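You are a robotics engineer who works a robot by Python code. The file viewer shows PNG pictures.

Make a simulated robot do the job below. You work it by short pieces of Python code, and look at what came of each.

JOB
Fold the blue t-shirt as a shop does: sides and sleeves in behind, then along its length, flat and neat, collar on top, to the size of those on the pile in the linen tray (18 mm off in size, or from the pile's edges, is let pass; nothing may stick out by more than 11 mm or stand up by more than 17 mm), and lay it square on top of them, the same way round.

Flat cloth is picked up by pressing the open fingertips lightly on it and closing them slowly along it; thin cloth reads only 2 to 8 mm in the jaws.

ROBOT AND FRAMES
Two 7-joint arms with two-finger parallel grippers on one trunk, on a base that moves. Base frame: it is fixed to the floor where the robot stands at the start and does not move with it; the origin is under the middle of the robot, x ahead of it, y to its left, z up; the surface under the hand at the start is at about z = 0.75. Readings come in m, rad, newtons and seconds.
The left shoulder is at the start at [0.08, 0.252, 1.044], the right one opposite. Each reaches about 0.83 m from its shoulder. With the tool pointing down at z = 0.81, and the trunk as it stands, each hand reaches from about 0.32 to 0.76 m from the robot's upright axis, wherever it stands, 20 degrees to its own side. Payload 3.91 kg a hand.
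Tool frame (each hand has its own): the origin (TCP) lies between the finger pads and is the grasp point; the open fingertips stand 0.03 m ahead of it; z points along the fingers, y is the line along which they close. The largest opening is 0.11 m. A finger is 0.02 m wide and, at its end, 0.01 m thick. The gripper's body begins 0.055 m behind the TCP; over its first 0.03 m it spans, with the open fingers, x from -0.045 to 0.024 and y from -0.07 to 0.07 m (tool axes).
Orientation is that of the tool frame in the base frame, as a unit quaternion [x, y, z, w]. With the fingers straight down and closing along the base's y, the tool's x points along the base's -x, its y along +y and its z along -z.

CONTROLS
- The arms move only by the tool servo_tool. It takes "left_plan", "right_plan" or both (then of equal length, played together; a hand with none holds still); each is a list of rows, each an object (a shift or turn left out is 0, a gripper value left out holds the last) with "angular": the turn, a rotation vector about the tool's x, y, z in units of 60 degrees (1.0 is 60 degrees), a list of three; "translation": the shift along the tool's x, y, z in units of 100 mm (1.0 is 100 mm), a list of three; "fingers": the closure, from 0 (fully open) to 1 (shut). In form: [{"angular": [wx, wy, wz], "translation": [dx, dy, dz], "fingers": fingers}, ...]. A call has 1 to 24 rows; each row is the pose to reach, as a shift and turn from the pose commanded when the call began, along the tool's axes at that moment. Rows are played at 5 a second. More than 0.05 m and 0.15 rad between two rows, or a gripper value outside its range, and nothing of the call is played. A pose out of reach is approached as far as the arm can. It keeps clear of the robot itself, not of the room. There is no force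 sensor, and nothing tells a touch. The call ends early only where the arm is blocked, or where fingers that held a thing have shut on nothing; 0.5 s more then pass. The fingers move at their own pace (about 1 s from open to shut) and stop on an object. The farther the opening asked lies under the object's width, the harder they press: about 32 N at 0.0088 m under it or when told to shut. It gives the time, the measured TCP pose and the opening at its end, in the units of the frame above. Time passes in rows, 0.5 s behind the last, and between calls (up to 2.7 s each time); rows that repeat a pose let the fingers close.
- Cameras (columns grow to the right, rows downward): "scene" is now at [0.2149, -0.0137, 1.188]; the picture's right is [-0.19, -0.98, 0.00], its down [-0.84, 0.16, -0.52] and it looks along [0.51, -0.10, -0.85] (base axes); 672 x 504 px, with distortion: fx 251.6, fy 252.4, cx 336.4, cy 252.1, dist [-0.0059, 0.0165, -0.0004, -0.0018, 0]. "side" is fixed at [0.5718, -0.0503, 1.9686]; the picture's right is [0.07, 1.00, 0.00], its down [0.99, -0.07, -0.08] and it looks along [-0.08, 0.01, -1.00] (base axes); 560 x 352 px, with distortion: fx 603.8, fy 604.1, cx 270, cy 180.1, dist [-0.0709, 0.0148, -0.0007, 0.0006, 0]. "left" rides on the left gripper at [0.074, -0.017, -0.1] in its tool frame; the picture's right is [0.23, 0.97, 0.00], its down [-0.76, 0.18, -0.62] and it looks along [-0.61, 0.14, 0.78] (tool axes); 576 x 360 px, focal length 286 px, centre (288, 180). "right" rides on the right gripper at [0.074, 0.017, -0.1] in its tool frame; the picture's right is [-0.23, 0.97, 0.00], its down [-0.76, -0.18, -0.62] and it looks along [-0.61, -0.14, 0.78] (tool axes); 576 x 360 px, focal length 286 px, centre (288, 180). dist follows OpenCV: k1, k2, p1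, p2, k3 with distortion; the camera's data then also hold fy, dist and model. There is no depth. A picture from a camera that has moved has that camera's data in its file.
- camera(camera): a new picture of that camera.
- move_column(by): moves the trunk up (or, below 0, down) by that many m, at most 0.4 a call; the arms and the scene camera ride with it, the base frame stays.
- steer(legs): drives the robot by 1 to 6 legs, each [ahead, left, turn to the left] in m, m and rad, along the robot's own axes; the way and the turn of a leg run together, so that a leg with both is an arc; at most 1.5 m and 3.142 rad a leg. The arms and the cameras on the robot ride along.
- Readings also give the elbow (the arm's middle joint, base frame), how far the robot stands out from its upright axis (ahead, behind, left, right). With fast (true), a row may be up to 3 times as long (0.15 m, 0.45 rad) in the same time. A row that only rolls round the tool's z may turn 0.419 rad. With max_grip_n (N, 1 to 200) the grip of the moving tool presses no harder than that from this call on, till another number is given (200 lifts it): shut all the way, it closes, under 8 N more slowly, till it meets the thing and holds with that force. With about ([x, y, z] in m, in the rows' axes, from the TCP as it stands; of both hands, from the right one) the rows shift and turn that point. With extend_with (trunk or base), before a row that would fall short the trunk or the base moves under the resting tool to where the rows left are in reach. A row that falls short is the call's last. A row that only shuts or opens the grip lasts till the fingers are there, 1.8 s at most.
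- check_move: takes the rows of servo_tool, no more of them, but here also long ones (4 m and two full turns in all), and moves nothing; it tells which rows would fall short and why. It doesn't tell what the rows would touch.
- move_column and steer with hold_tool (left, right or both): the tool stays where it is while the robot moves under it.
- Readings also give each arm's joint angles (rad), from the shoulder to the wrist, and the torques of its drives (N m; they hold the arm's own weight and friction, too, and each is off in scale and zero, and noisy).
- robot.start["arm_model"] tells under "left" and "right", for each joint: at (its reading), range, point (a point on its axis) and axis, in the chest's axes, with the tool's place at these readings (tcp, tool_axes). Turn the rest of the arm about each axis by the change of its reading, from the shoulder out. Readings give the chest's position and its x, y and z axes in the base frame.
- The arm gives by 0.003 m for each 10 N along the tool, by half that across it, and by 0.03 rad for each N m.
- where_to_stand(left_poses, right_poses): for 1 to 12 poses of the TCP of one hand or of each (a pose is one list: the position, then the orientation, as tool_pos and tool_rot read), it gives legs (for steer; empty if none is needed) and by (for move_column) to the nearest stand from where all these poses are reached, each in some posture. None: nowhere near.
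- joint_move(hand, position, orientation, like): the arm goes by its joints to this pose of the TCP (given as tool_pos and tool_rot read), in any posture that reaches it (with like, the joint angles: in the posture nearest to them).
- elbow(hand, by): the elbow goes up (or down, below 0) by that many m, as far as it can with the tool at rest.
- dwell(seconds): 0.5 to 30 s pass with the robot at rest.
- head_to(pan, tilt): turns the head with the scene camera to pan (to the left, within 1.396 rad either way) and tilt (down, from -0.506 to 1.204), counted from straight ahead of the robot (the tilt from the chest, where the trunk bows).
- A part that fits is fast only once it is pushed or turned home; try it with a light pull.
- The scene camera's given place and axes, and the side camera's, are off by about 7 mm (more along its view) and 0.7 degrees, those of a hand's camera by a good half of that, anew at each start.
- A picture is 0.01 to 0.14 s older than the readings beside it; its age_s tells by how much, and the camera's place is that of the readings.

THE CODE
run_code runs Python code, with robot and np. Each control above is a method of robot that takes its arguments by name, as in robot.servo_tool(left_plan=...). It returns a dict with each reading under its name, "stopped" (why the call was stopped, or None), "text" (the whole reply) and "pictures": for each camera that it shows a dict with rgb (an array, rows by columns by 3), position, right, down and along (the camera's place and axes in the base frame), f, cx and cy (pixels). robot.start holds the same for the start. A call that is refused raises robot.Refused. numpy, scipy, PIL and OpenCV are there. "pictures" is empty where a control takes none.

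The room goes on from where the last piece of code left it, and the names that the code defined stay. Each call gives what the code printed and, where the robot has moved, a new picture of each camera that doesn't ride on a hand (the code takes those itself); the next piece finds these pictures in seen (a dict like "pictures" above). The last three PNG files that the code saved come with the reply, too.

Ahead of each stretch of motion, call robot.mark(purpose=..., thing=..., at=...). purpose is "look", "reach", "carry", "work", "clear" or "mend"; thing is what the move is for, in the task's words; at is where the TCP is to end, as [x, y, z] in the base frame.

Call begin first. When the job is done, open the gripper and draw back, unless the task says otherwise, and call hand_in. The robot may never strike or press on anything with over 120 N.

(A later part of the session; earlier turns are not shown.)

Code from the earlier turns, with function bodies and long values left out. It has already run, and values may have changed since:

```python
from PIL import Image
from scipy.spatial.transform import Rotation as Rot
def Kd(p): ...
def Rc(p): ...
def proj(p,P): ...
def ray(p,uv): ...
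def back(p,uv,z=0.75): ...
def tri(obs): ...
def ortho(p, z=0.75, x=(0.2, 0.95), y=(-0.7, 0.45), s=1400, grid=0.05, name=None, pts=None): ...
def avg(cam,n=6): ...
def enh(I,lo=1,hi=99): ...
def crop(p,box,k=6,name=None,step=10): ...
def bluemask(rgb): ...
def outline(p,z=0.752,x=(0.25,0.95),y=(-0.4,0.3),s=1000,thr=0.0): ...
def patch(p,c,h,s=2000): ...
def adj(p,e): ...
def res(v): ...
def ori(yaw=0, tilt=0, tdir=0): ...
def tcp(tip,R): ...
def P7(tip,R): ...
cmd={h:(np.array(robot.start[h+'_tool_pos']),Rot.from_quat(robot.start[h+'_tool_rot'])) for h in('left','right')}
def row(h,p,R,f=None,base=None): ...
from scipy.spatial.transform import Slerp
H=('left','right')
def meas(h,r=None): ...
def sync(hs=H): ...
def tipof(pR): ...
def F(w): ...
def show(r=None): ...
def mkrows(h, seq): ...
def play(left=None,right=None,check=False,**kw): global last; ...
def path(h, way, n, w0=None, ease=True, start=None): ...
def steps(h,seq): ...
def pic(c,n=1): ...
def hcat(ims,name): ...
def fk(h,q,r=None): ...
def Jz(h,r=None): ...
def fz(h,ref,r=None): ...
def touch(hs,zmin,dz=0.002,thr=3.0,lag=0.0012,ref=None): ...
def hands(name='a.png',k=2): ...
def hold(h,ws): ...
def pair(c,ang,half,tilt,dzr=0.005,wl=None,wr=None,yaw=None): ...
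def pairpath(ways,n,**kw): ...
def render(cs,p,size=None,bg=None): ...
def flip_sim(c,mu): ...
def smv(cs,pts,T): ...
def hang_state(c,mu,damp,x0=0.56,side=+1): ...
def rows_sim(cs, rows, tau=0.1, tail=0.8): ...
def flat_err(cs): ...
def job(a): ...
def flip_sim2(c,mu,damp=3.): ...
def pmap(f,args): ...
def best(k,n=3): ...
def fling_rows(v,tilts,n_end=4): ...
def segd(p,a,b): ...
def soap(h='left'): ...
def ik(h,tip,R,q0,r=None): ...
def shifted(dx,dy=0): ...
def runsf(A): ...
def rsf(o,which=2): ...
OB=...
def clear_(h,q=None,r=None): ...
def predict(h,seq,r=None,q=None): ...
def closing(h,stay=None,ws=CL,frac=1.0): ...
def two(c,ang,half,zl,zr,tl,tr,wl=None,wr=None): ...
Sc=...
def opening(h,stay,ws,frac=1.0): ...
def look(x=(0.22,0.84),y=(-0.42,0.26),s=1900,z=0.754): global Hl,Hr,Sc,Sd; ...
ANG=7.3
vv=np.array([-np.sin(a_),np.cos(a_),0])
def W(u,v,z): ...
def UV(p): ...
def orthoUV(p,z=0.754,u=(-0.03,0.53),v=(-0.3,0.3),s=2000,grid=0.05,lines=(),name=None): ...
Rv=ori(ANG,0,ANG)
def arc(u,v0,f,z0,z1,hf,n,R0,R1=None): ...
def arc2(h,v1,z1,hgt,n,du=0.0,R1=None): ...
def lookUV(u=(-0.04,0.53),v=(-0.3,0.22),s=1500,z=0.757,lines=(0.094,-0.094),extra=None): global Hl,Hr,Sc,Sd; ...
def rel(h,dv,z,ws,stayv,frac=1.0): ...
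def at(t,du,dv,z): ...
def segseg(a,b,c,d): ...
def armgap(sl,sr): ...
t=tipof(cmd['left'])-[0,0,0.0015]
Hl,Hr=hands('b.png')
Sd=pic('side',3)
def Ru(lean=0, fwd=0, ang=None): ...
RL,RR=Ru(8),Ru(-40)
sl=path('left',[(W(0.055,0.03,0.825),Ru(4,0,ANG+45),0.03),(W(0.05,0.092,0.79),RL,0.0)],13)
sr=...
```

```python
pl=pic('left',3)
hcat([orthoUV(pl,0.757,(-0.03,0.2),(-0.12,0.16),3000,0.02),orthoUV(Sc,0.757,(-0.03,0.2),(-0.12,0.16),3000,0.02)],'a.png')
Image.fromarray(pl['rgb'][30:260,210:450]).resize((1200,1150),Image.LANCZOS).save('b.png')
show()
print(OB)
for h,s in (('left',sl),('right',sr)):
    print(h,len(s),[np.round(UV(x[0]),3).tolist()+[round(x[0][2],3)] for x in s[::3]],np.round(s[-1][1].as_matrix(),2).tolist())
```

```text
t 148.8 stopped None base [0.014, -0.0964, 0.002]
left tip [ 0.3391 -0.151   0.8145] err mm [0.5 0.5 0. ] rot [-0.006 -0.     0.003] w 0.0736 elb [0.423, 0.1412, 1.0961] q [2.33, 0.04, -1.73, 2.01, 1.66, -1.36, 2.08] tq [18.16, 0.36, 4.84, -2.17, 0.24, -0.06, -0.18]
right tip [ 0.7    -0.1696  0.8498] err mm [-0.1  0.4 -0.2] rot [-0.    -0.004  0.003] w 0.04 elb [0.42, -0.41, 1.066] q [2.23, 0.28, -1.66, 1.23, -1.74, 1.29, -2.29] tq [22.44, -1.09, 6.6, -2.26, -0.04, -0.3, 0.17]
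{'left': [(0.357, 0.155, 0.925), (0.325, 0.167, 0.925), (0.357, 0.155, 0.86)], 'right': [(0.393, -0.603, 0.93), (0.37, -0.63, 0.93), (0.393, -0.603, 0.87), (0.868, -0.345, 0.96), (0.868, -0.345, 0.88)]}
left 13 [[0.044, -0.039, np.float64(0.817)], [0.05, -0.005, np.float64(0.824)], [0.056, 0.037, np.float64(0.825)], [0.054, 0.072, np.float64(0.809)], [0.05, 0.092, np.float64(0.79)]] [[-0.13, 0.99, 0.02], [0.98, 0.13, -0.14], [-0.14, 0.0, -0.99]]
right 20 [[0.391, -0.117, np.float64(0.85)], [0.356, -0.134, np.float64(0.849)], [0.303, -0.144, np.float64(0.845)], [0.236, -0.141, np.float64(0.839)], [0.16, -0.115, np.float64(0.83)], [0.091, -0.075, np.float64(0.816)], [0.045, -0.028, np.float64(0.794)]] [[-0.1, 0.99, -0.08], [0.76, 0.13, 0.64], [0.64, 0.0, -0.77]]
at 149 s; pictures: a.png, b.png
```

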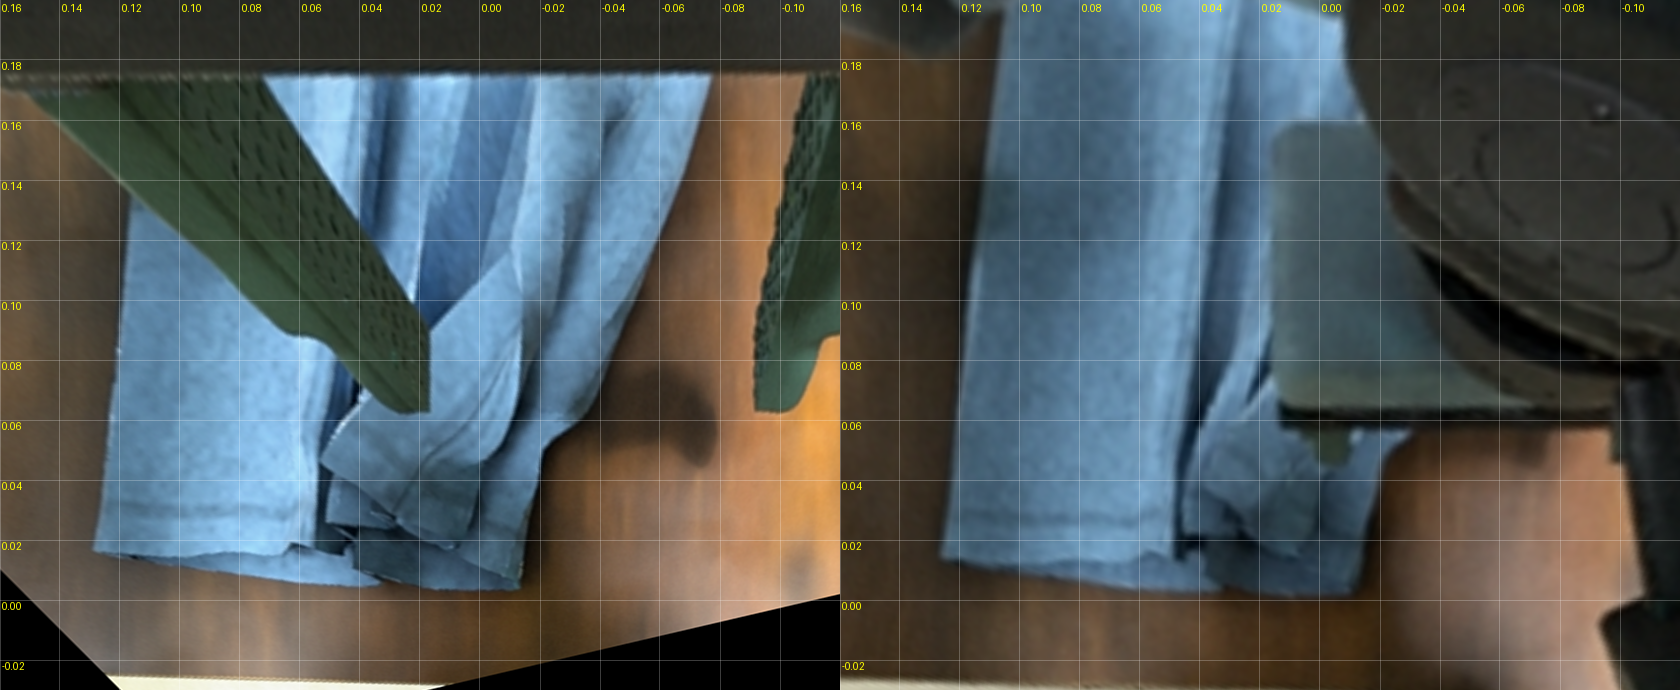

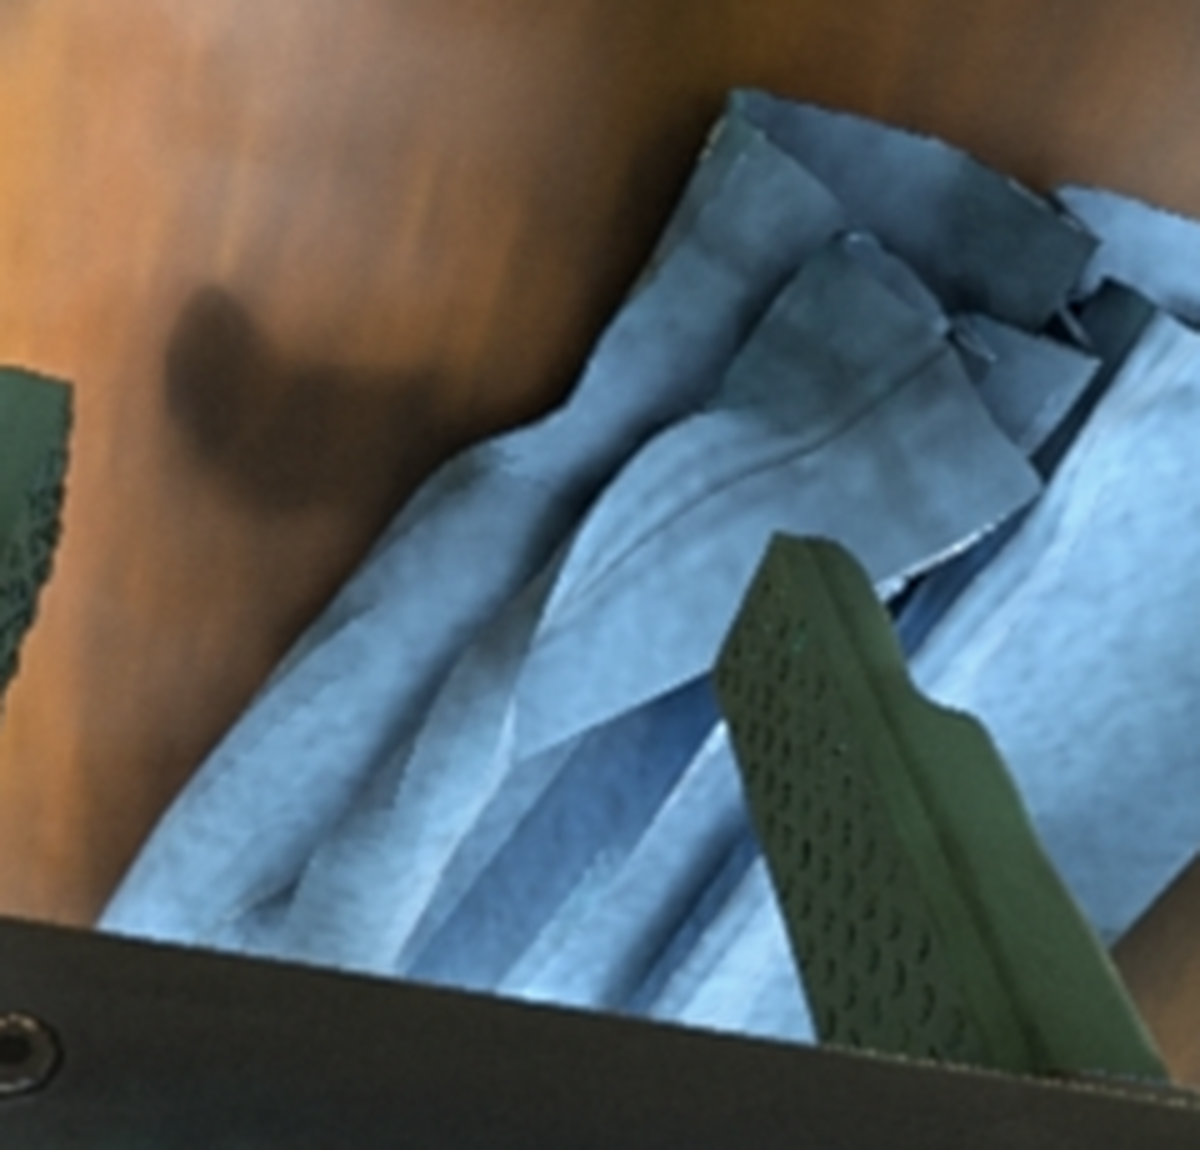

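```python
robot.mark(purpose='mend',thing='blue t-shirt, pleated hem',at=W(0.035,-0.012,0.80).tolist())
last=robot.elbow(hand='right',by=0.06); print(last['text'][:300]); show()
Rl1=Ru(12);Rr1=Ru(-33)
sl=path('left',[(W(0.055,0.02,0.825),Slerp([0,1],Rot.concatenate([cmd['left'][1],Rl1]))(0.55),0.04),(W(0.05,0.092,0.785),Rl1,0.025)],16)
sr=path('right',[(W(0.25,-0.14,0.84),Slerp([0,1],Rot.concatenate([cmd['right'][1],Rr1]))(0.5),0.025),(W(0.04,-0.02,0.795),Rr1,0.012)],19)
for h,s in (('left',sl),('right',sr)): print(h,steps(h,s),predict(h,s))
print(armgap(sl,sr))
```

```text
time_s: 150.1
left_tool_pos: [0.3391, -0.151, 0.8444]
left_tool_rot: [-0.065, 0.998, -0.002, -0.001]
left_grip_width: 0.0736
left_joint angles: [2.337, 0.038, -1.735, 2.012, 1.672, -1.347, 2.079]
left_joint torques: [18.57, 1.5, 4.53, -2.47, 0.15, -0.08, -0.12]
left_elbow: [0.423, 0.1399, 1.0979]
ri
t 150.1 stopped None base [0.014, -0.0964, 0.002]
left tip [ 0.339  -0.1511  0.8144] err mm [ 0.5  0.3 -0.1] rot [-0.004  0.002  0.003] w 0.0736 elb [0.423, 0.1399, 1.0979] q [2.34, 0.04, -1.74, 2.01, 1.67, -1.35, 2.08] tq [18.57, 1.5, 4.53, -2.47, 0.15, -0.08, -0.12]
right tip [ 0.6999 -0.1696  0.8501] err mm [-0.1  0.4  0.1] rot [-0.001  0.001  0.003] w 0.04 elb [0.4118, -0.3901, 1.1301] q [2.46, 0.21, -2.08, 1.22, -1.39, 1.04, -2.3] tq [21.39, 0.28, 6.03, -4.83, -0.12, -0.21, 0.15]
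left (np.float64(0.013), 0.127) (array([0.156, 0.157, 0.157, 0.157, 0.158, 0.158, 0.159, 0.16 , 0.157,
       0.15 , 0.142, 0.132, 0.123, 0.115, 0.108, 0.102]), array([0.379, 0.328, 1.069]), array([ 2.28,  0.63, -1.87,  2.49,  1.36, -1.17,  0.45]), np.float64(0.0))
right (np.float64(0.029), 0.12) (array([0.262, 0.262, 0.264, 0.267, 0.265, 0.259, 0.253, 0.248, 0.242,
       0.237, 0.233, 0.23 , 0.228, 0.228, 0.23 , 0.236, 0.246, 0.258,
       0.261]), array([ 0.369, -0.487,  1.168]), array([ 2.65,  0.5 , -2.34,  2.42, -1.78,  0.34,  0.2 ]), np.float64(0.0001))
[0.238 0.247 0.257 0.268 0.279 0.29  0.293 0.282 0.27  0.26  0.249 0.236
 0.222 0.207 0.192 0.178 0.16  0.146 0.135]
at 150 s; pictures: scene, side
```

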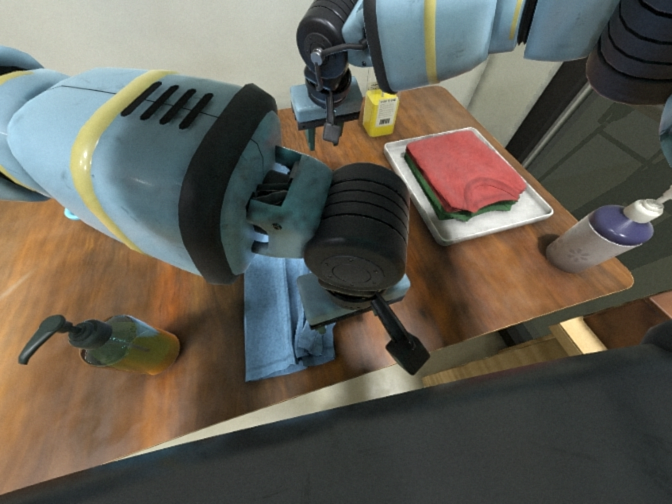

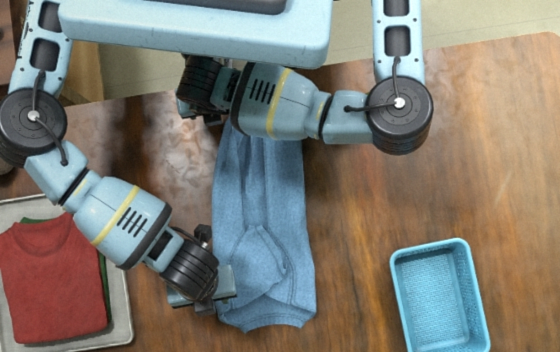

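```python
Rl1=Ru(4);Rr1=Ru(-33)
sl=path('left',[(W(0.055,0.02,0.822),Slerp([0,1],Rot.concatenate([cmd['left'][1],Rl1]))(0.55),0.04),(W(0.05,0.088,0.768),Rl1,0.025)],17)
sr=path('right',[(W(0.25,-0.14,0.84),Slerp([0,1],Rot.concatenate([cmd['right'][1],Rr1]))(0.5),0.025),(W(0.045,-0.02,0.795),Rr1,0.014),(W(0.031,-0.003,0.776),Rr1,0.014)],21)
for h,s in (('left',sl),('right',sr)): print(h,steps(h,s),predict(h,s))
print(armgap(sl,sr))
if steps('left',sl)[1]<0.148 and steps('right',sr)[1]<0.148 and predict('left',sl)[0].min()>0.105:
    robot.mark(purpose='mend',thing='blue t-shirt, pleated hem',at=tcp(sr[-1][0],Rr1).tolist())
    play(sl,sr);show()
    Hl,Hr=hands('c.png')
    Sc=pic('scene',2)
    hcat([orthoUV(p,0.757,(-0.03,0.2),(-0.12,0.16),2000,0.02) for p in (Hl,Hr,Sc)],'a.png')
```

```text
left (np.float64(0.013), 0.119) (array([0.156, 0.156, 0.156, 0.156, 0.156, 0.156, 0.156, 0.156, 0.157,
       0.158, 0.151, 0.142, 0.132, 0.123, 0.114, 0.106, 0.1  ]), array([0.4  , 0.289, 1.064]), array([ 2.25,  0.49, -1.88,  2.41,  1.4 , -1.27,  0.48]), np.float64(0.0002))
right (np.float64(0.031), 0.114) (array([0.262, 0.262, 0.264, 0.266, 0.266, 0.261, 0.256, 0.25 , 0.245,
       0.24 , 0.236, 0.233, 0.232, 0.232, 0.234, 0.238, 0.245, 0.255,
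       0.263, 0.259, 0.243]), array([ 0.386, -0.476,  1.138]), array([ 2.53,  0.46, -2.28,  2.42, -1.99,  0.42,  0.39]), np.float64(0.0002))
[0.237 0.244 0.252 0.26  0.268 0.276 0.283 0.286 0.275 0.264 0.253 0.238
 0.222 0.204 0.188 0.172 0.159 0.144 0.131 0.121 0.111]
at 150 s; pictures: none, as the robot has not moved
```

```python
robot.mark(purpose='mend',thing='blue t-shirt, pleated hem',at=tcp(sr[-1][0],Rr1).tolist())
last=robot.elbow(hand='left',by=0.05); show()
for h,s in (('left',sl),('right',sr)): print(h,steps(h,s),predict(h,s))
if predict('left',sl)[0].min()>0.11:
    play(sl,sr);show()
    Hl,Hr=hands('c.png')
    Sc=pic('scene',2)
    hcat([orthoUV(p,0.757,(-0.03,0.2),(-0.12,0.16),2000,0.02) for p in (Hl,Hr,Sc)],'a.png')
```

```text
t 151.1 stopped None base [0.014, -0.0964, 0.002]
left tip [ 0.3392 -0.1509  0.8144] err mm [ 0.7  0.5 -0.1] rot [-0.004  0.002  0.003] w 0.0736 elb [0.4121, 0.13, 1.1419] q [2.48, 0.01, -1.85, 2.01, 1.76, -1.19, 2.05] tq [17.45, 3.34, 3.89, -2.35, 0.1, -0.09, -0.15]
right tip [ 0.6999 -0.1696  0.8498] err mm [-0.1  0.4 -0.2] rot [-0.001  0.001  0.003] w 0.04 elb [0.4118, -0.3901, 1.1301] q [2.46, 0.21, -2.08, 1.22, -1.39, 1.04, -2.3] tq [22.55, -0.61, 5.72, -4.71, -0.02, -0.33, 0.17]
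left (np.float64(0.013), 0.119) (array([0.184, 0.183, 0.183, 0.182, 0.182, 0.182, 0.181, 0.181, 0.181,
       0.181, 0.173, 0.163, 0.152, 0.142, 0.133, 0.124, 0.118]), array([0.4  , 0.276, 1.103]), array([ 2.38,  0.45, -2.  ,  2.41,  1.43, -1.14,  0.51]), np.float64(0.0002))
right (np.float64(0.031), 0.114) (array([0.262, 0.262, 0.264, 0.266, 0.267, 0.262, 0.256, 0.251, 0.246,
       0.241, 0.237, 0.234, 0.233, 0.233, 0.235, 0.239, 0.246, 0.255,
       0.263, 0.257, 0.242]), array([ 0.386, -0.477,  1.136]), array([ 2.52,  0.47, -2.27,  2.42, -2.  ,  0.42,  0.39]), np.float64(0.0002))
t 155.7 stopped None base [0.014, -0.0964, 0.002]
left tip [ 0.3289 -0.0162  0.7681] err mm [0.6 0.1 0.1] rot [0.002 0.002 0.006] w 0.0246 elb [0.4001, 0.2762, 1.1029] q [2.39, 0.45, -2.0, 2.4, 1.44, -1.13, 0.51] tq [17.89, -1.35, 3.29, -0.85, 0.06, 0.03, -0.15]
right tip [ 0.3211 -0.1088  0.7761] err mm [-0.   0.2  0. ] rot [ 0.002  0.001 -0.002] w 0.016 elb [0.3841, -0.5001, 1.0989] q [2.4, 0.55, -2.14, 2.42, -1.93, 0.56, 0.26] tq [14.4, -1.37, 5.75, -0.33, 0.08, -0.58, 0.14]
at 156 s; pictures: scene, side, c.png, a.png
```

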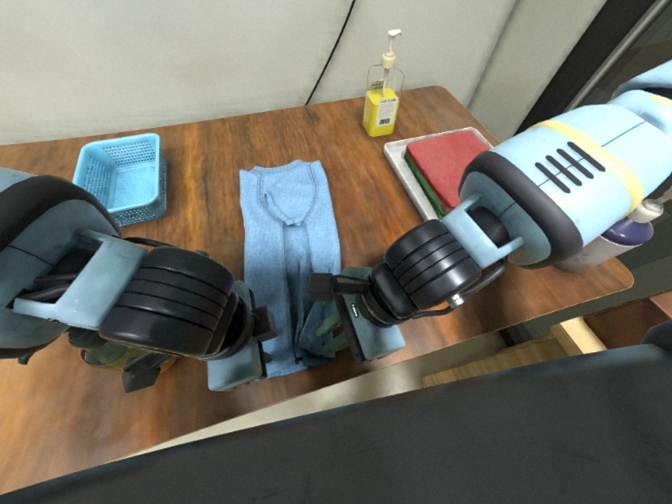

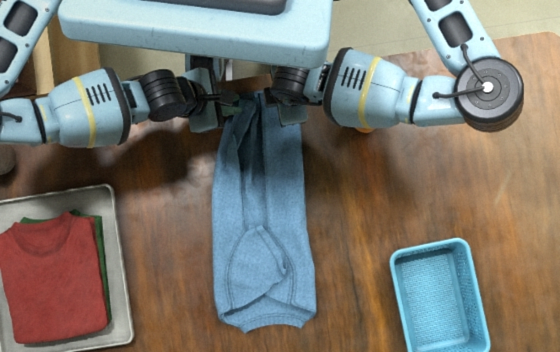

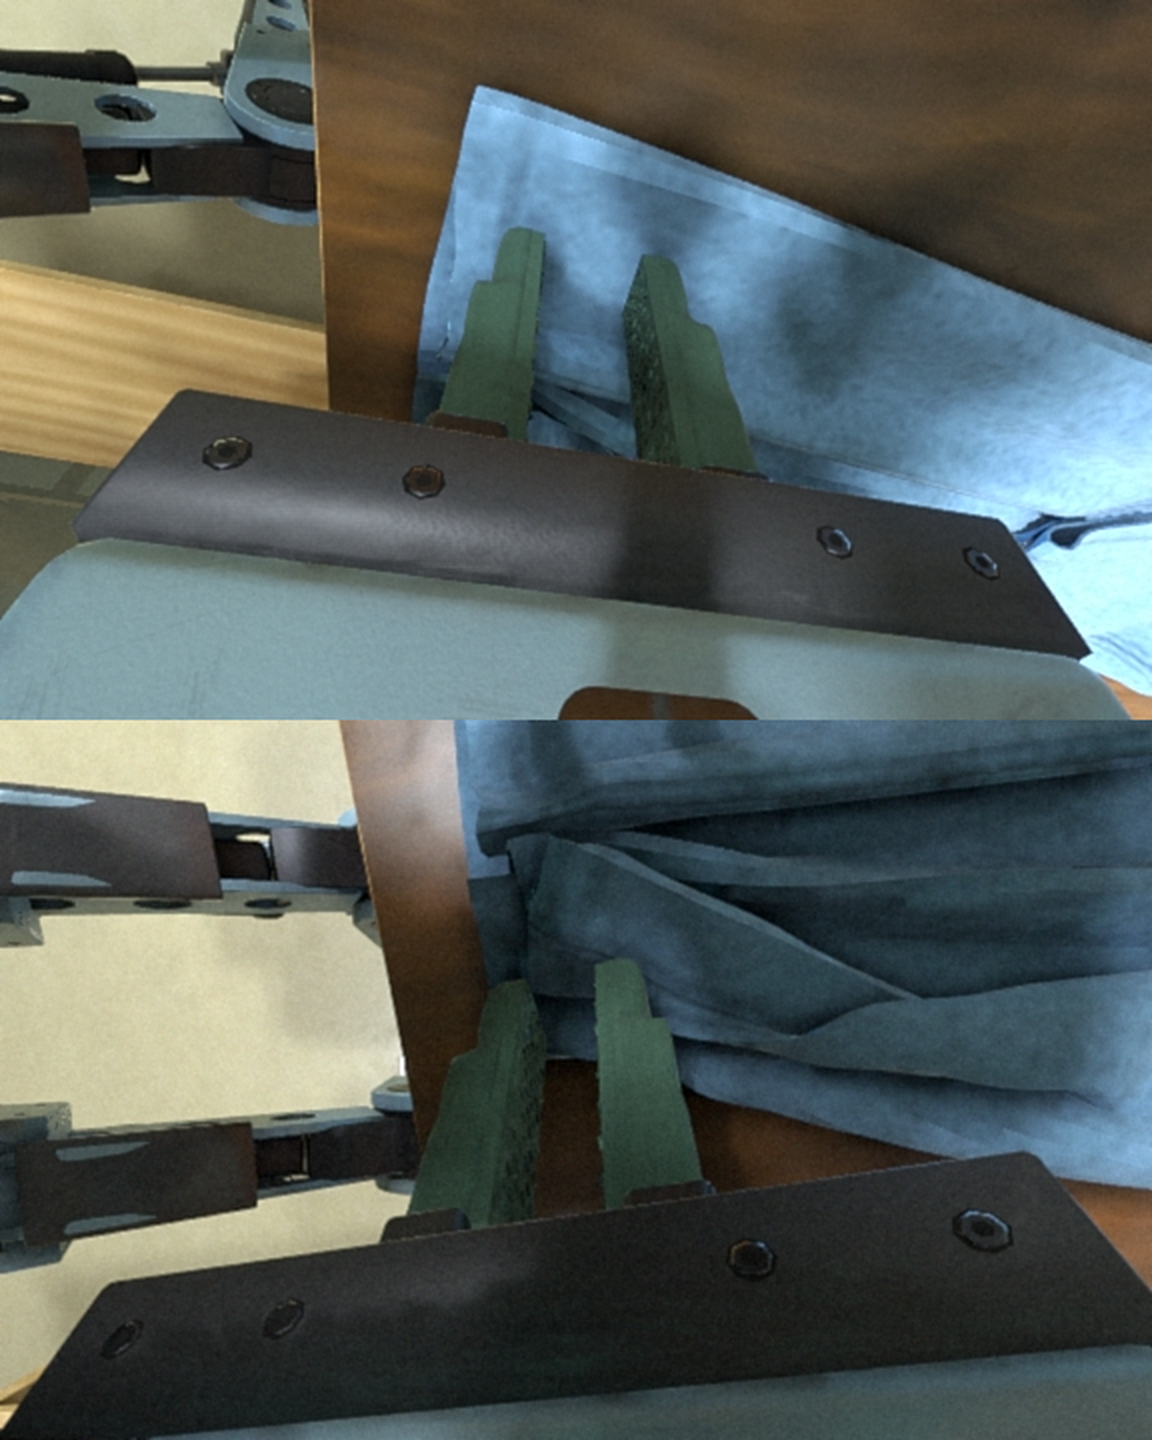

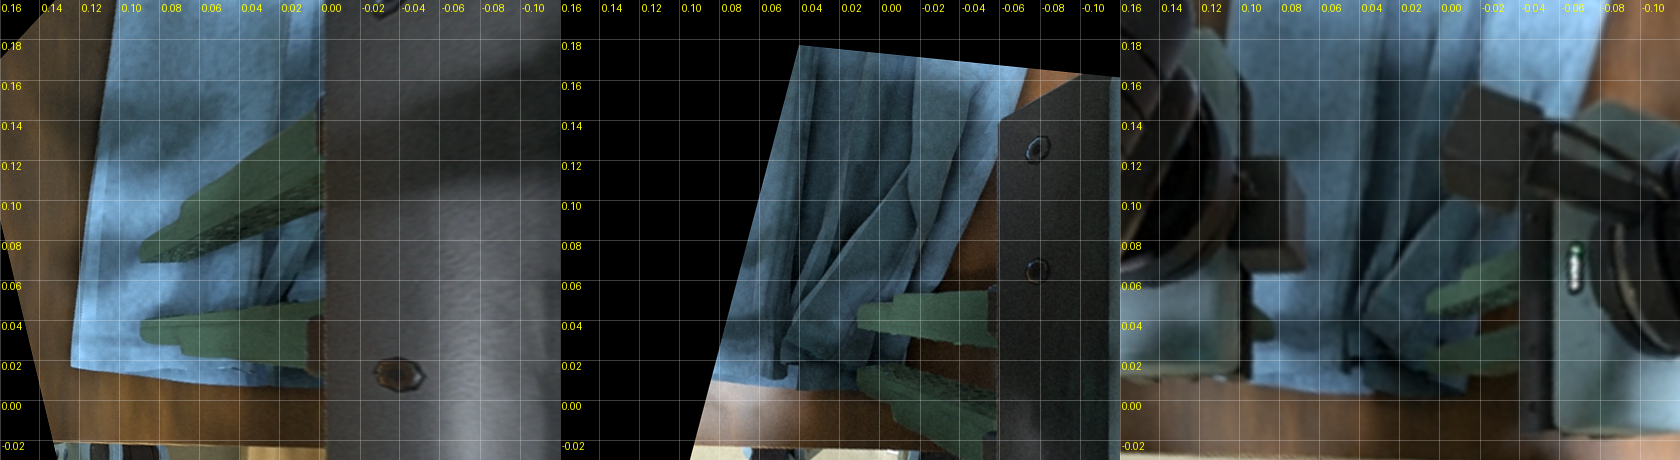

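```python
ref0=last
play([(W(0.05,0.088,0.762),Rl1,None),(W(0.05,0.088,0.758),Rl1,None)],[(W(0.033,-0.001,0.771),Rr1,None),(W(0.034,-0.001,0.767),Rr1,None)])
print([fz(h,ref0) for h in H]); ref1=last
touch(H,0.748,thr=2.5)
show()
Hl,Hr=hands('c.png')
```

```text
[-0.2955144345178787, -0.26873220499193196]
left z 0.7560 lag 0.1 mm  F 3.1
right z 0.7650 lag 0.3 mm  F 1.1
left z 0.7540 lag 0.5 mm  F 1.8
right z 0.7630 lag 0.2 mm  F 2.2
left z 0.7520 lag 1.7 mm  F 5.3
right z 0.7610 lag 0.5 mm  F 1.9
right z 0.7590 lag 1.2 mm  F 4.3
t 158.8 stopped None base [0.014, -0.0964, 0.002]
left tip [ 0.3288 -0.0168  0.7537] err mm [ 0.5 -0.5  1.7] rot [0.002 0.002 0.006] w 0.0246 elb [0.4029, 0.273, 1.0919] q [2.35, 0.44, -2.02, 2.39, 1.39, -1.13, 0.52] tq [15.64, -1.94, 2.57, -0.79, 0.15, -0.04, -0.07]
right tip [ 0.3239 -0.1067  0.7601] err mm [ 0.1 -0.1  1. ] rot [ 0.003 -0.001  0.001] w 0.0128 elb [0.3881, -0.4972, 1.0831] q [2.35, 0.54, -2.15, 2.39, -1.98, 0.56, 0.26] tq [13.51, -0.5, 4.13, -0.3, 0.08, -0.28, 0.23]
at 159 s; pictures: scene, side, c.png
```

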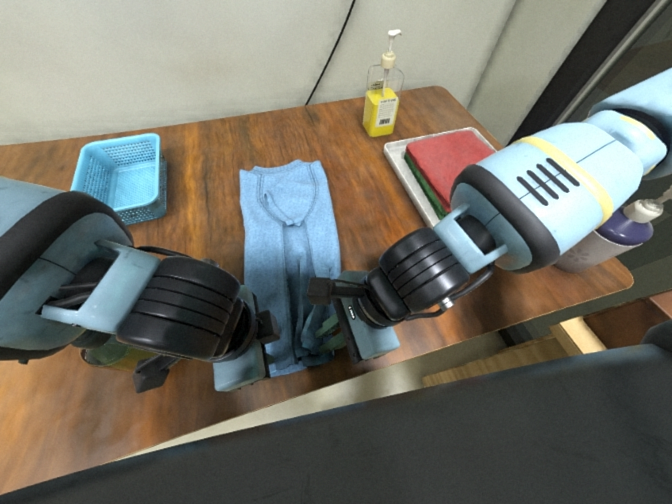

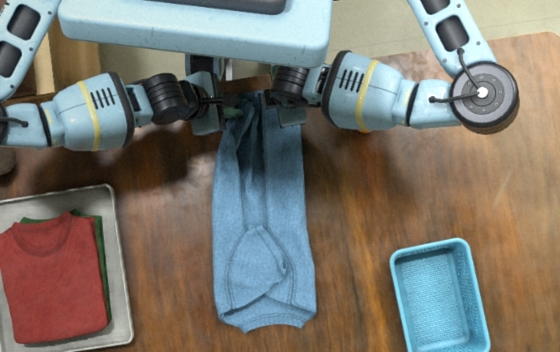

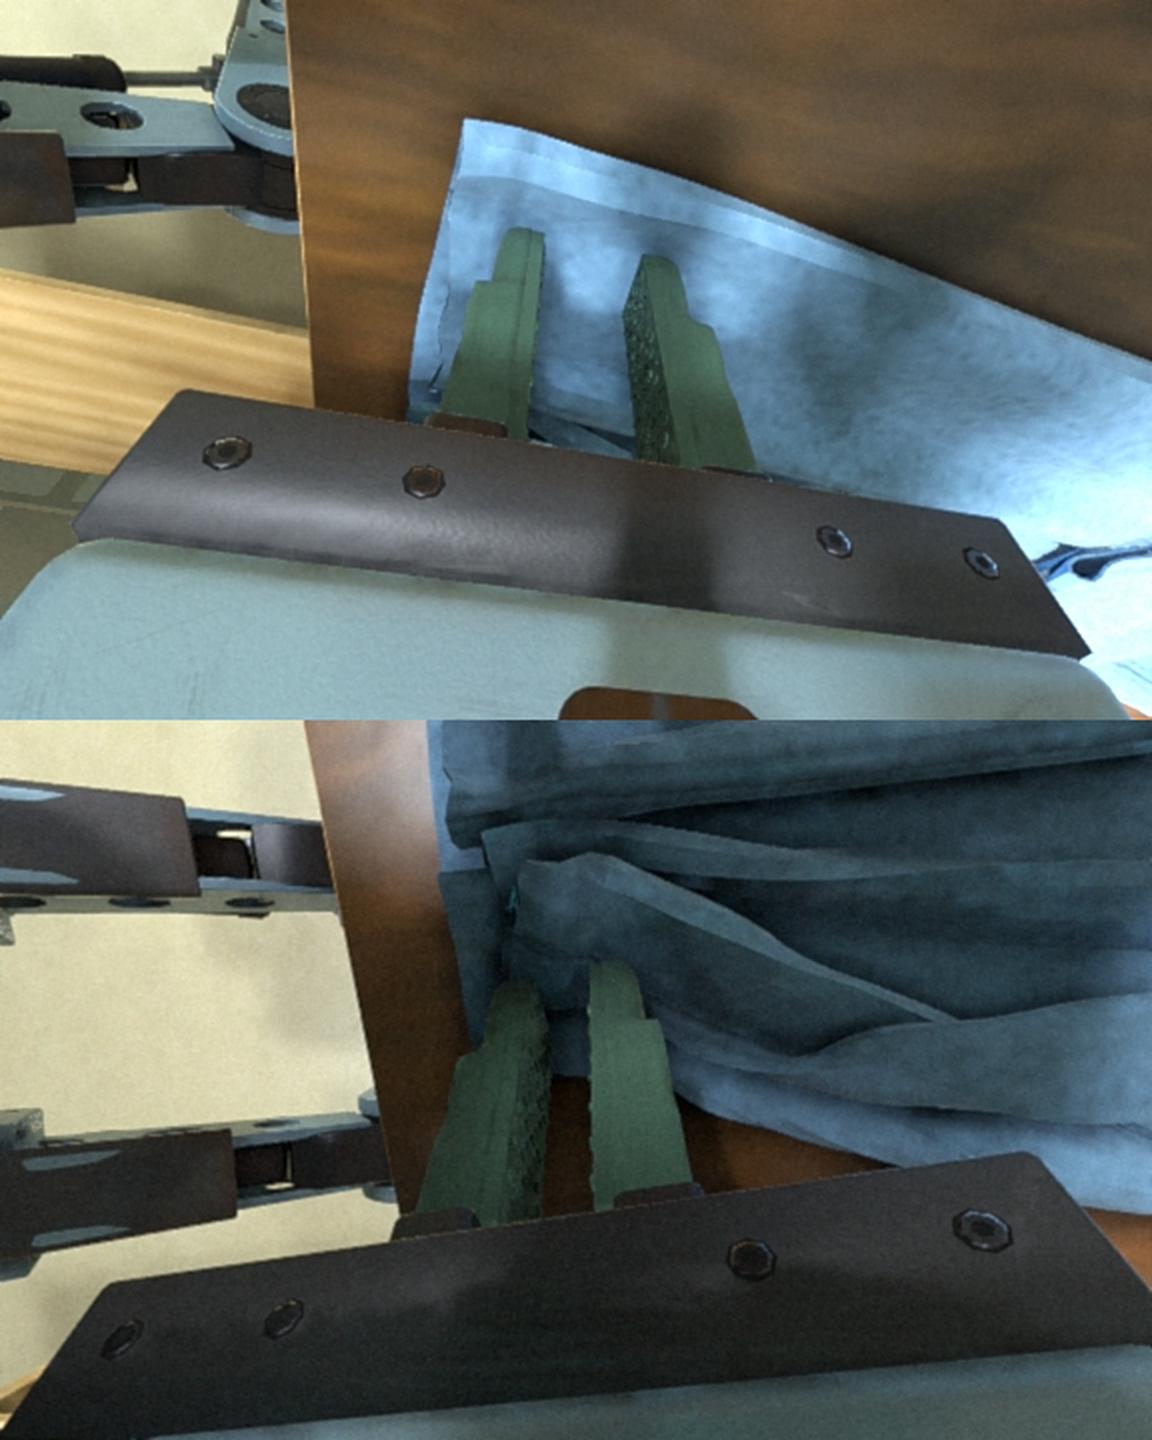

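```python
robot.mark(purpose='mend',thing='blue t-shirt, pleated hem',at=tcp(W(0.034,-0.081,0.759),Rr1).tolist())
n=11;k=np.arange(1,n+1)/n;k=0.5*k+0.5*(0.5-0.5*np.cos(np.pi*k))
sr=[(W(0.034-0.003*x,-0.001-0.08*x,0.759),Rr1,None) for x in k]
sl=[(W(0.05-0.006*x**2,0.088-0.039*x**2,0.7525),Rl1,None) for x in k]
print(predict('right',sr))
play(sl,sr);show();print([fz(h,ref1) for h in H])
lookUV(u=(-0.04,0.53),v=(-0.2,0.2))
```

```text
(array([0.184, 0.183, 0.182, 0.181, 0.18 , 0.18 , 0.179, 0.179, 0.178,
       0.178, 0.177]), array([ 0.335, -0.567,  1.106]), array([ 2.5 ,  0.78, -2.37,  2.45, -1.77,  0.47, -0.12]), np.float64(0.0001))
t 161.3 stopped None base [0.014, -0.0965, 0.002]
left tip [ 0.3278 -0.0553  0.7537] err mm [0.4 0.3 1.2] rot [0.004 0.002 0.006] w 0.0246 elb [0.4161, 0.23, 1.0919] q [2.34, 0.3, -1.99, 2.31, 1.42, -1.13, 0.57] tq [16.43, -0.57, 2.91, -0.95, -0.12, 0.28, -0.03]
right tip [ 0.331  -0.1867  0.7595] err mm [-0.1 -0.4  0.4] rot [ 0.002 -0.002 -0.001] w 0.0128 elb [0.322, -0.589, 1.0652] q [2.32, 0.88, -2.17, 2.45, -1.77, 0.62, -0.18] tq [13.23, -1.79, 4.74, -0.08, 0.24, -0.74, 0.1]
[3.4936311012501555, 3.4607231651208976]
at 161 s; pictures: scene, side, a.png, c.png
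```

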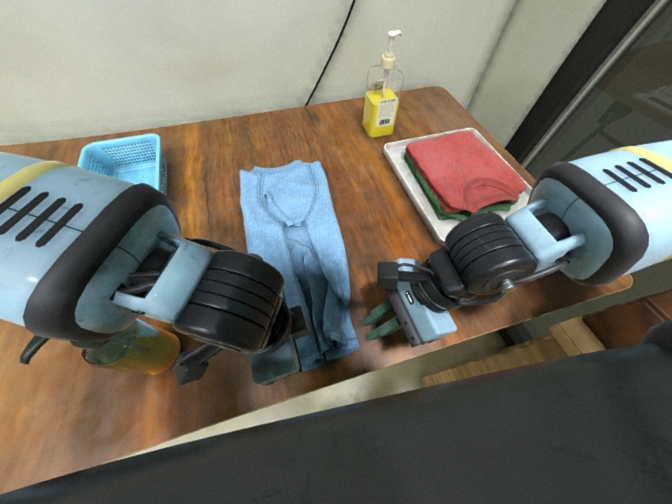

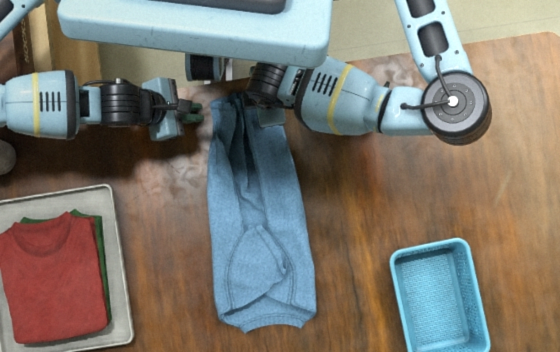

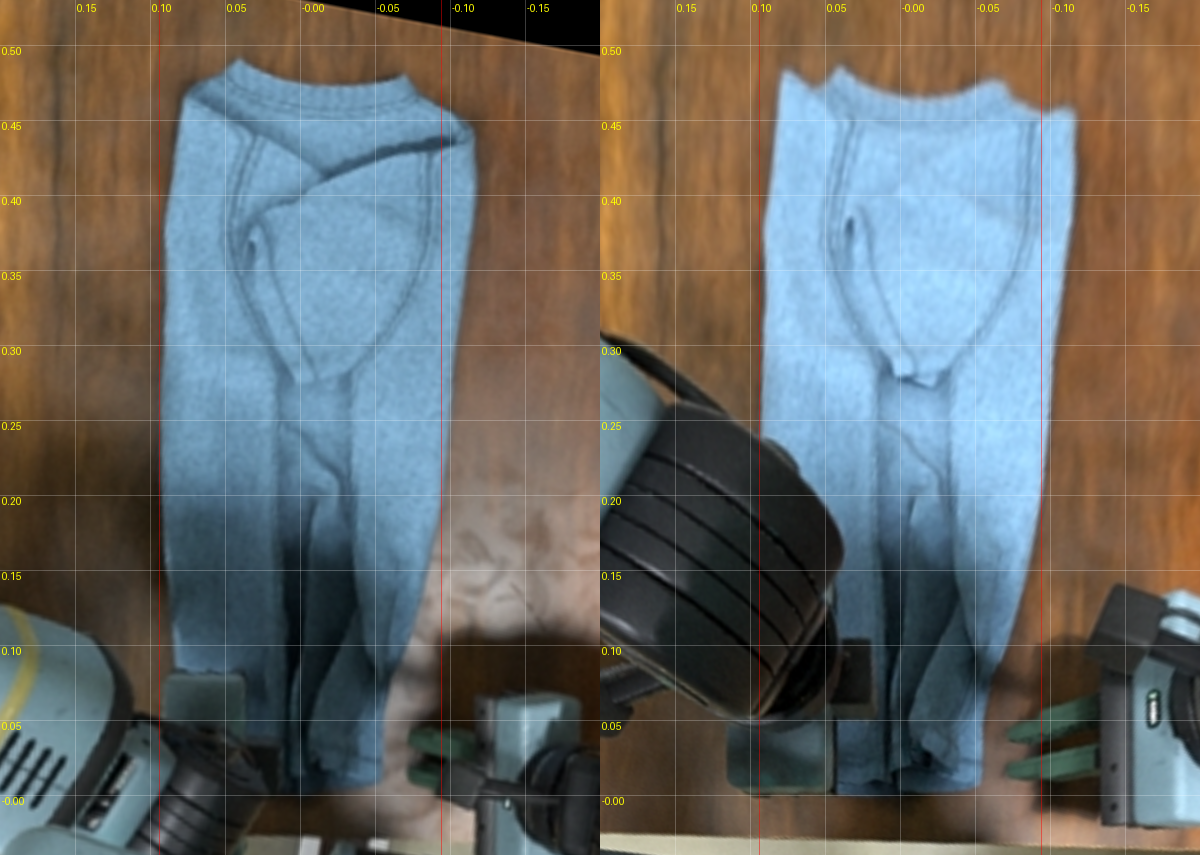

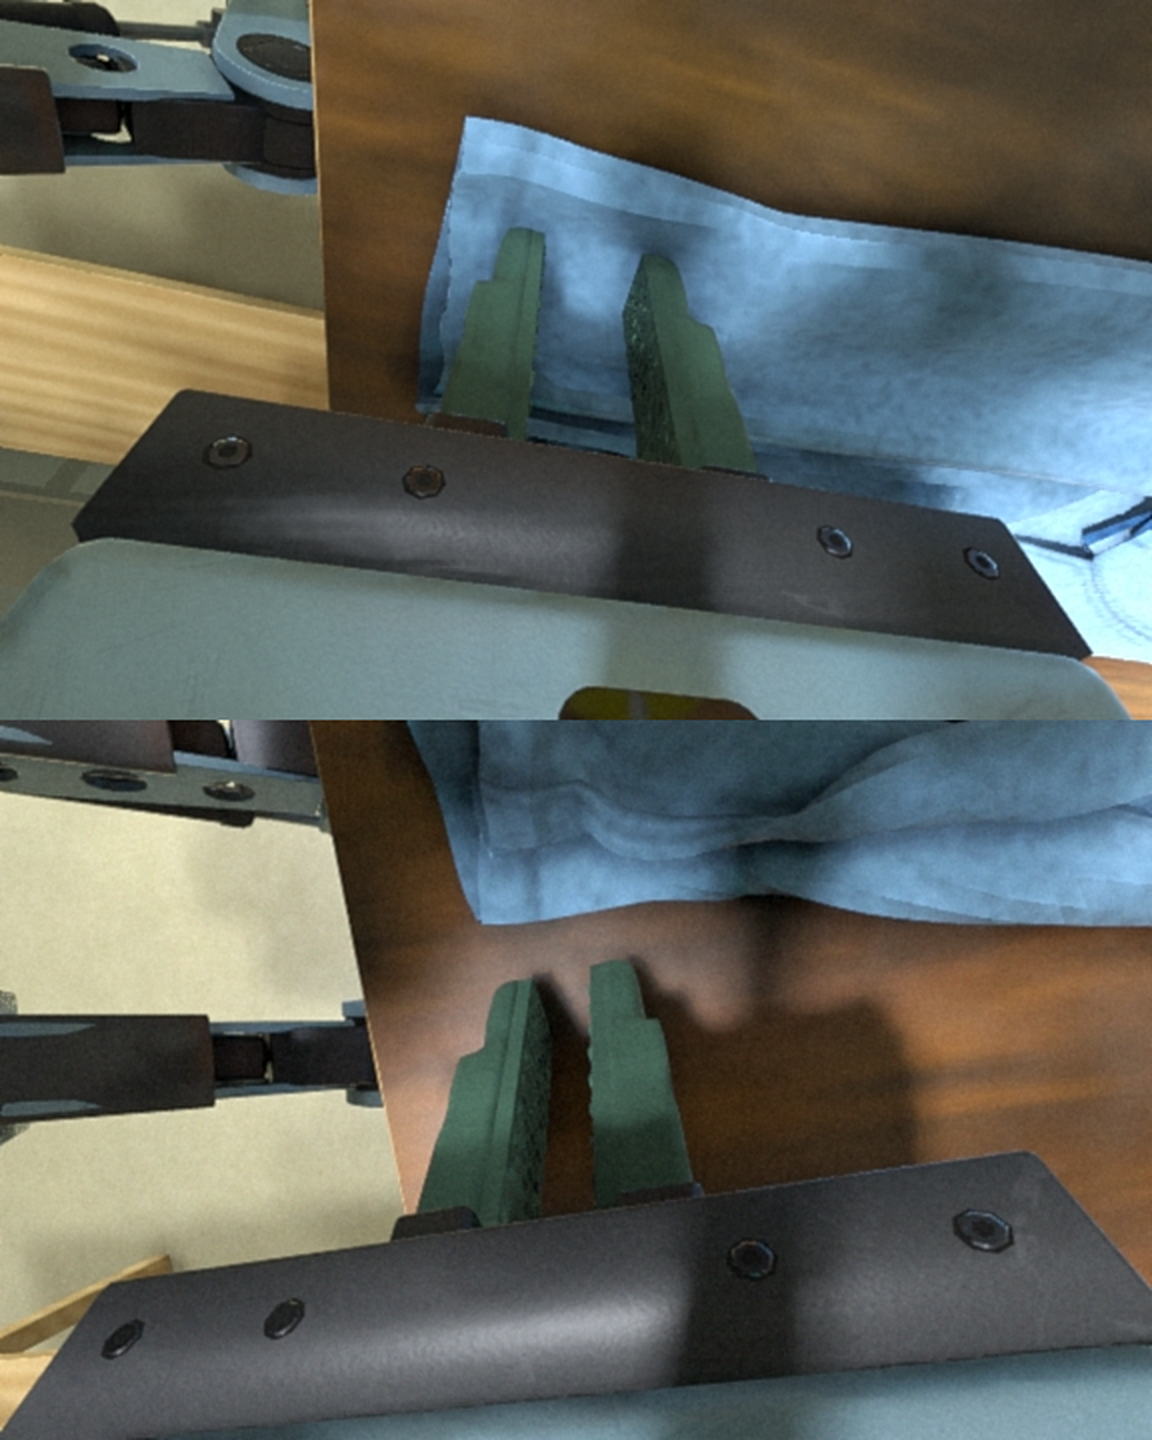

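```python
robot.mark(purpose='mend',thing='blue t-shirt, pleated hem',at=tcp(W(0.036,-0.025,0.764),Rr1).tolist())
sr=path('right',[(W(0.032,-0.074,0.778),Rr1,None),(W(0.036,-0.045,0.785),Rr1,None),(W(0.037,-0.025,0.778),Rr1,None),(W(0.037,-0.024,0.770),Rr1,None)],8)
play(None,sr);ref2=last
Hr0=pic('right')
touch(['right'],0.756,thr=3.0)
show()
Hl,Hr=hands('c.png');Image.fromarray(Hr0['rgb']).resize((1152,720),Image.LANCZOS).save('b.png')
```

```text
right z 0.7680 lag 0.5 mm  F 1.4
right z 0.7660 lag 0.8 mm  F 1.1
right z 0.7640 lag 1.2 mm  F 2.3
right z 0.7620 lag 1.5 mm  F 3.5
t 165.3 stopped None base [0.014, -0.0964, 0.002]
left tip [ 0.3279 -0.0555  0.7536] err mm [0.5 0.2 1.1] rot [0.002 0.002 0.006] w 0.0246 elb [0.416, 0.2301, 1.0899] q [2.35, 0.3, -1.98, 2.32, 1.43, -1.13, 0.57] tq [15.85, -1.25, 2.69, -0.83, 0.28, 0.11, -0.11]
right tip [ 0.3291 -0.1284  0.763 ] err mm [-0.6  0.6  0.9] rot [ 0.003 -0.001  0.001] w 0.0131 elb [0.3691, -0.534, 1.0601] q [2.28, 0.67, -2.07, 2.41, -1.88, 0.64, 0.09] tq [13.51, -1.02, 4.43, 0.01, 0.21, -0.35, 0.19]
at 165 s; pictures: scene, side, c.png, b.png
```

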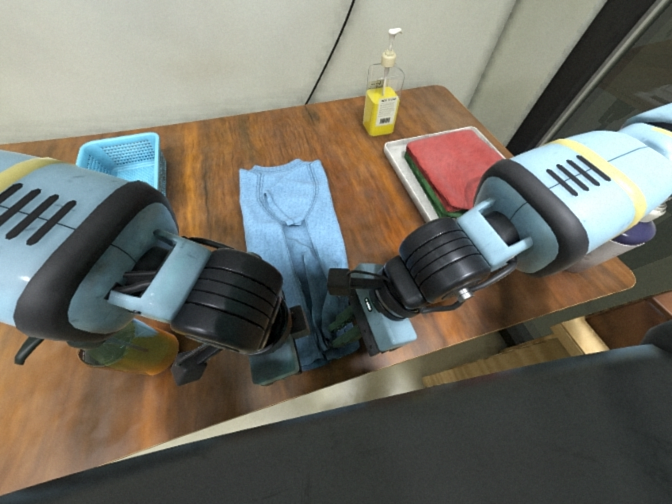

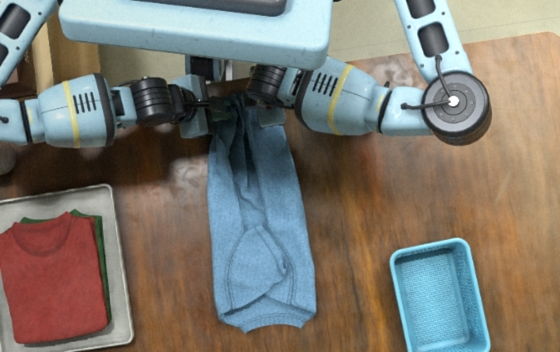

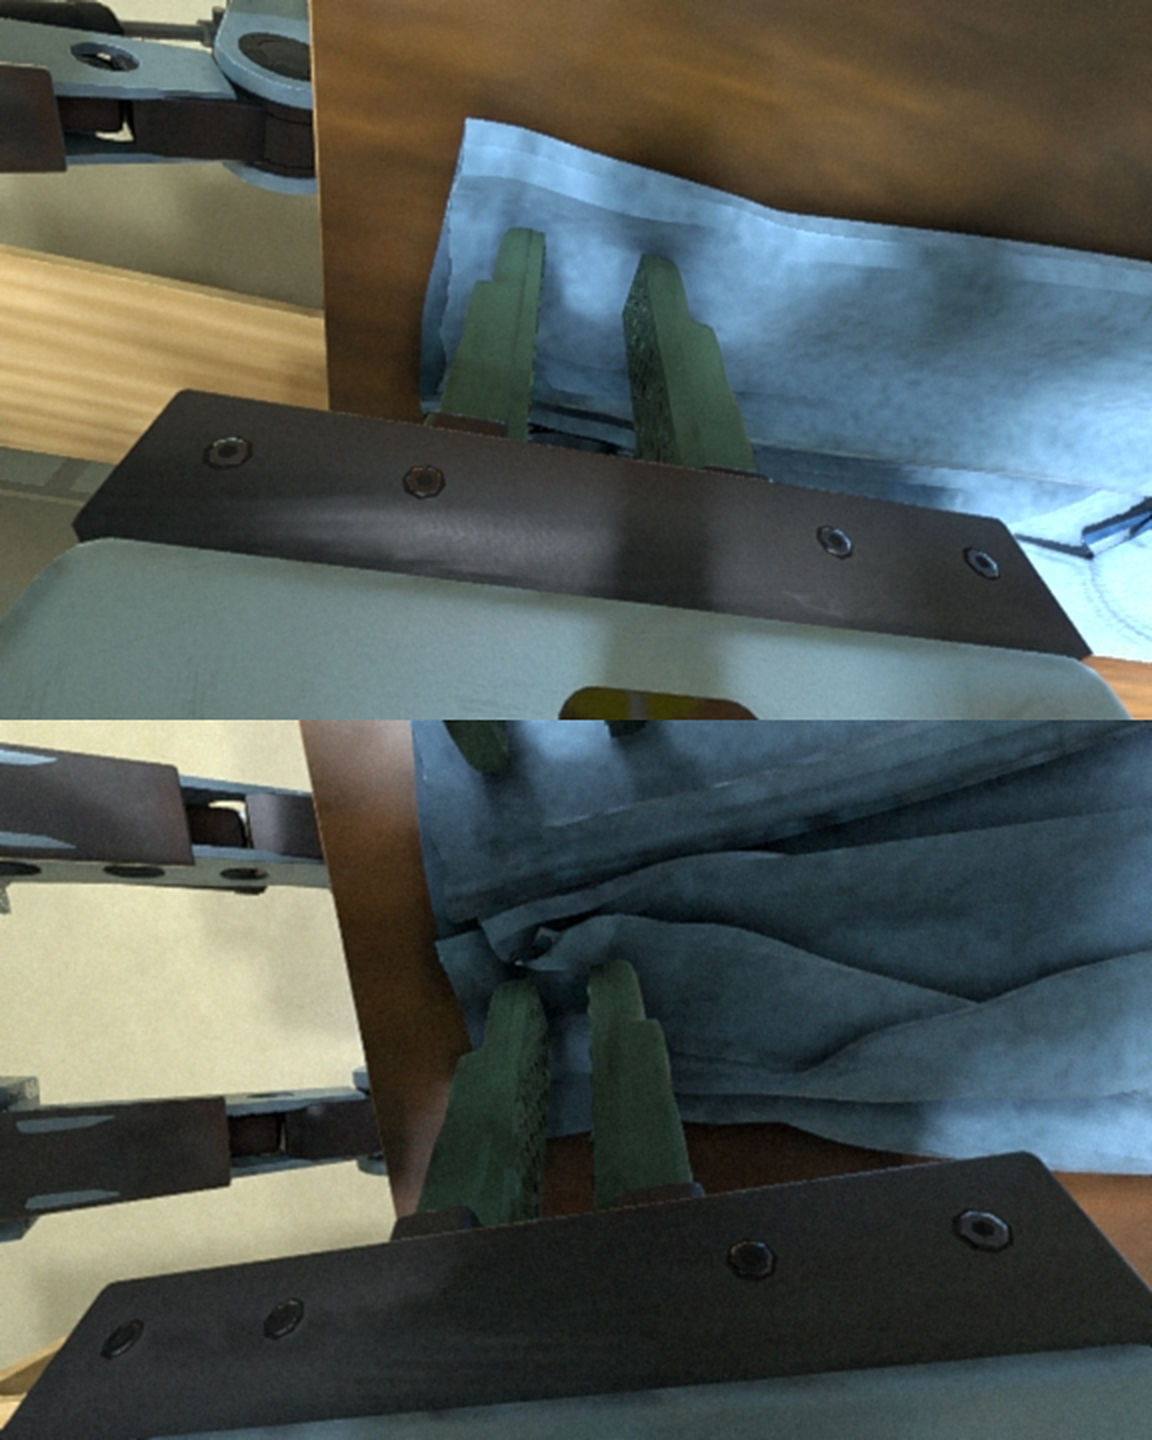

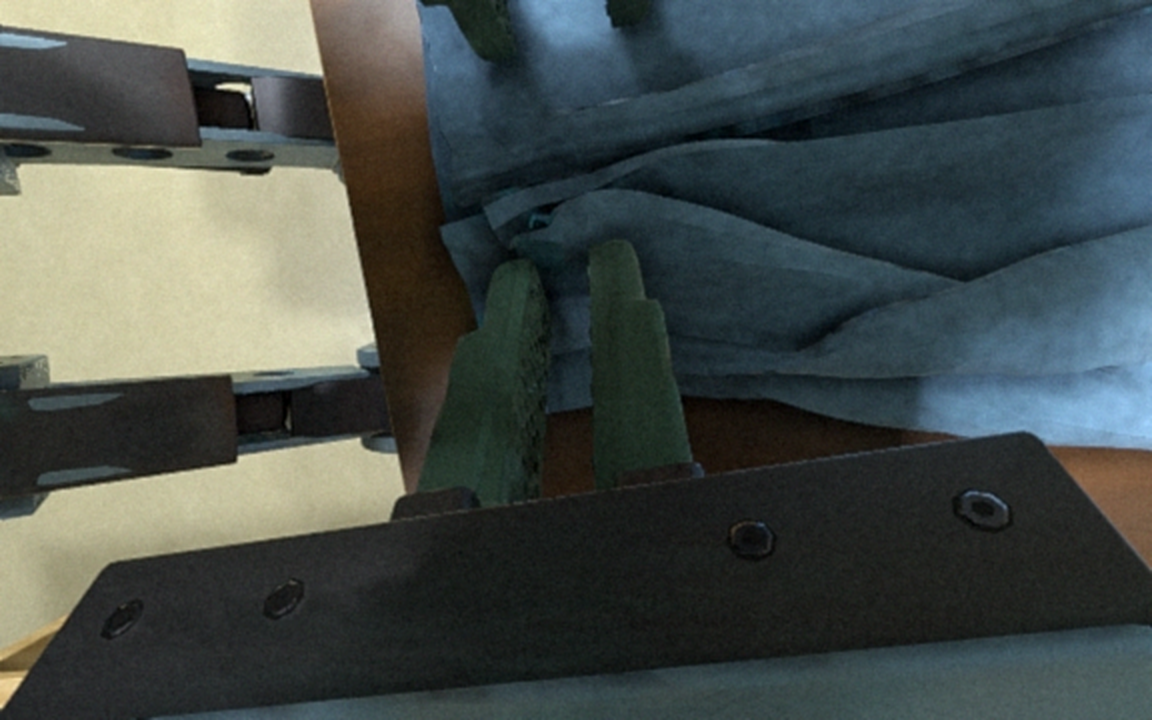

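```python
robot.mark(purpose='mend',thing='blue t-shirt, pleated hem',at=tcp(W(0.035,-0.065,0.7605),Rr1).tolist())
n=8;k=np.arange(1,n+1)/n;k=0.5*k+0.5*(0.5-0.5*np.cos(np.pi*k))
sr=[(W(0.037-0.002*x,-0.024-0.041*x,0.7608),Rr1,None) for x in k]
sl=[(W(0.044,0.049,0.752),Rl1,None) for x in k]
play(sl,sr);show();print(fz('left',ref1),fz('right',ref2),clear_('right'))
lookUV(u=(-0.04,0.53),v=(-0.2,0.2))
```

```text
t 167.2 stopped None base [0.014, -0.0964, 0.002]
left tip [ 0.328  -0.0556  0.7534] err mm [0.5 0.1 1.4] rot [ 0.002 -0.001  0.006] w 0.0246 elb [0.416, 0.2301, 1.0899] q [2.35, 0.3, -1.98, 2.31, 1.43, -1.13, 0.57] tq [15.63, -1.59, 2.74, -0.68, 0.33, 0.07, -0.05]
right tip [ 0.3327 -0.1686  0.7624] err mm [-0.4  1.2  1.4] rot [ 0.008 -0.002  0.002] w 0.0128 elb [0.3381, -0.573, 1.0671] q [2.33, 0.82, -2.14, 2.44, -1.79, 0.61, -0.1] tq [12.4, -1.57, 3.37, -0.74, 0.23, 0.2, 0.17]
5.59283787396117 7.885201525514473 0.148
at 167 s; pictures: scene, side, a.png, c.png
```

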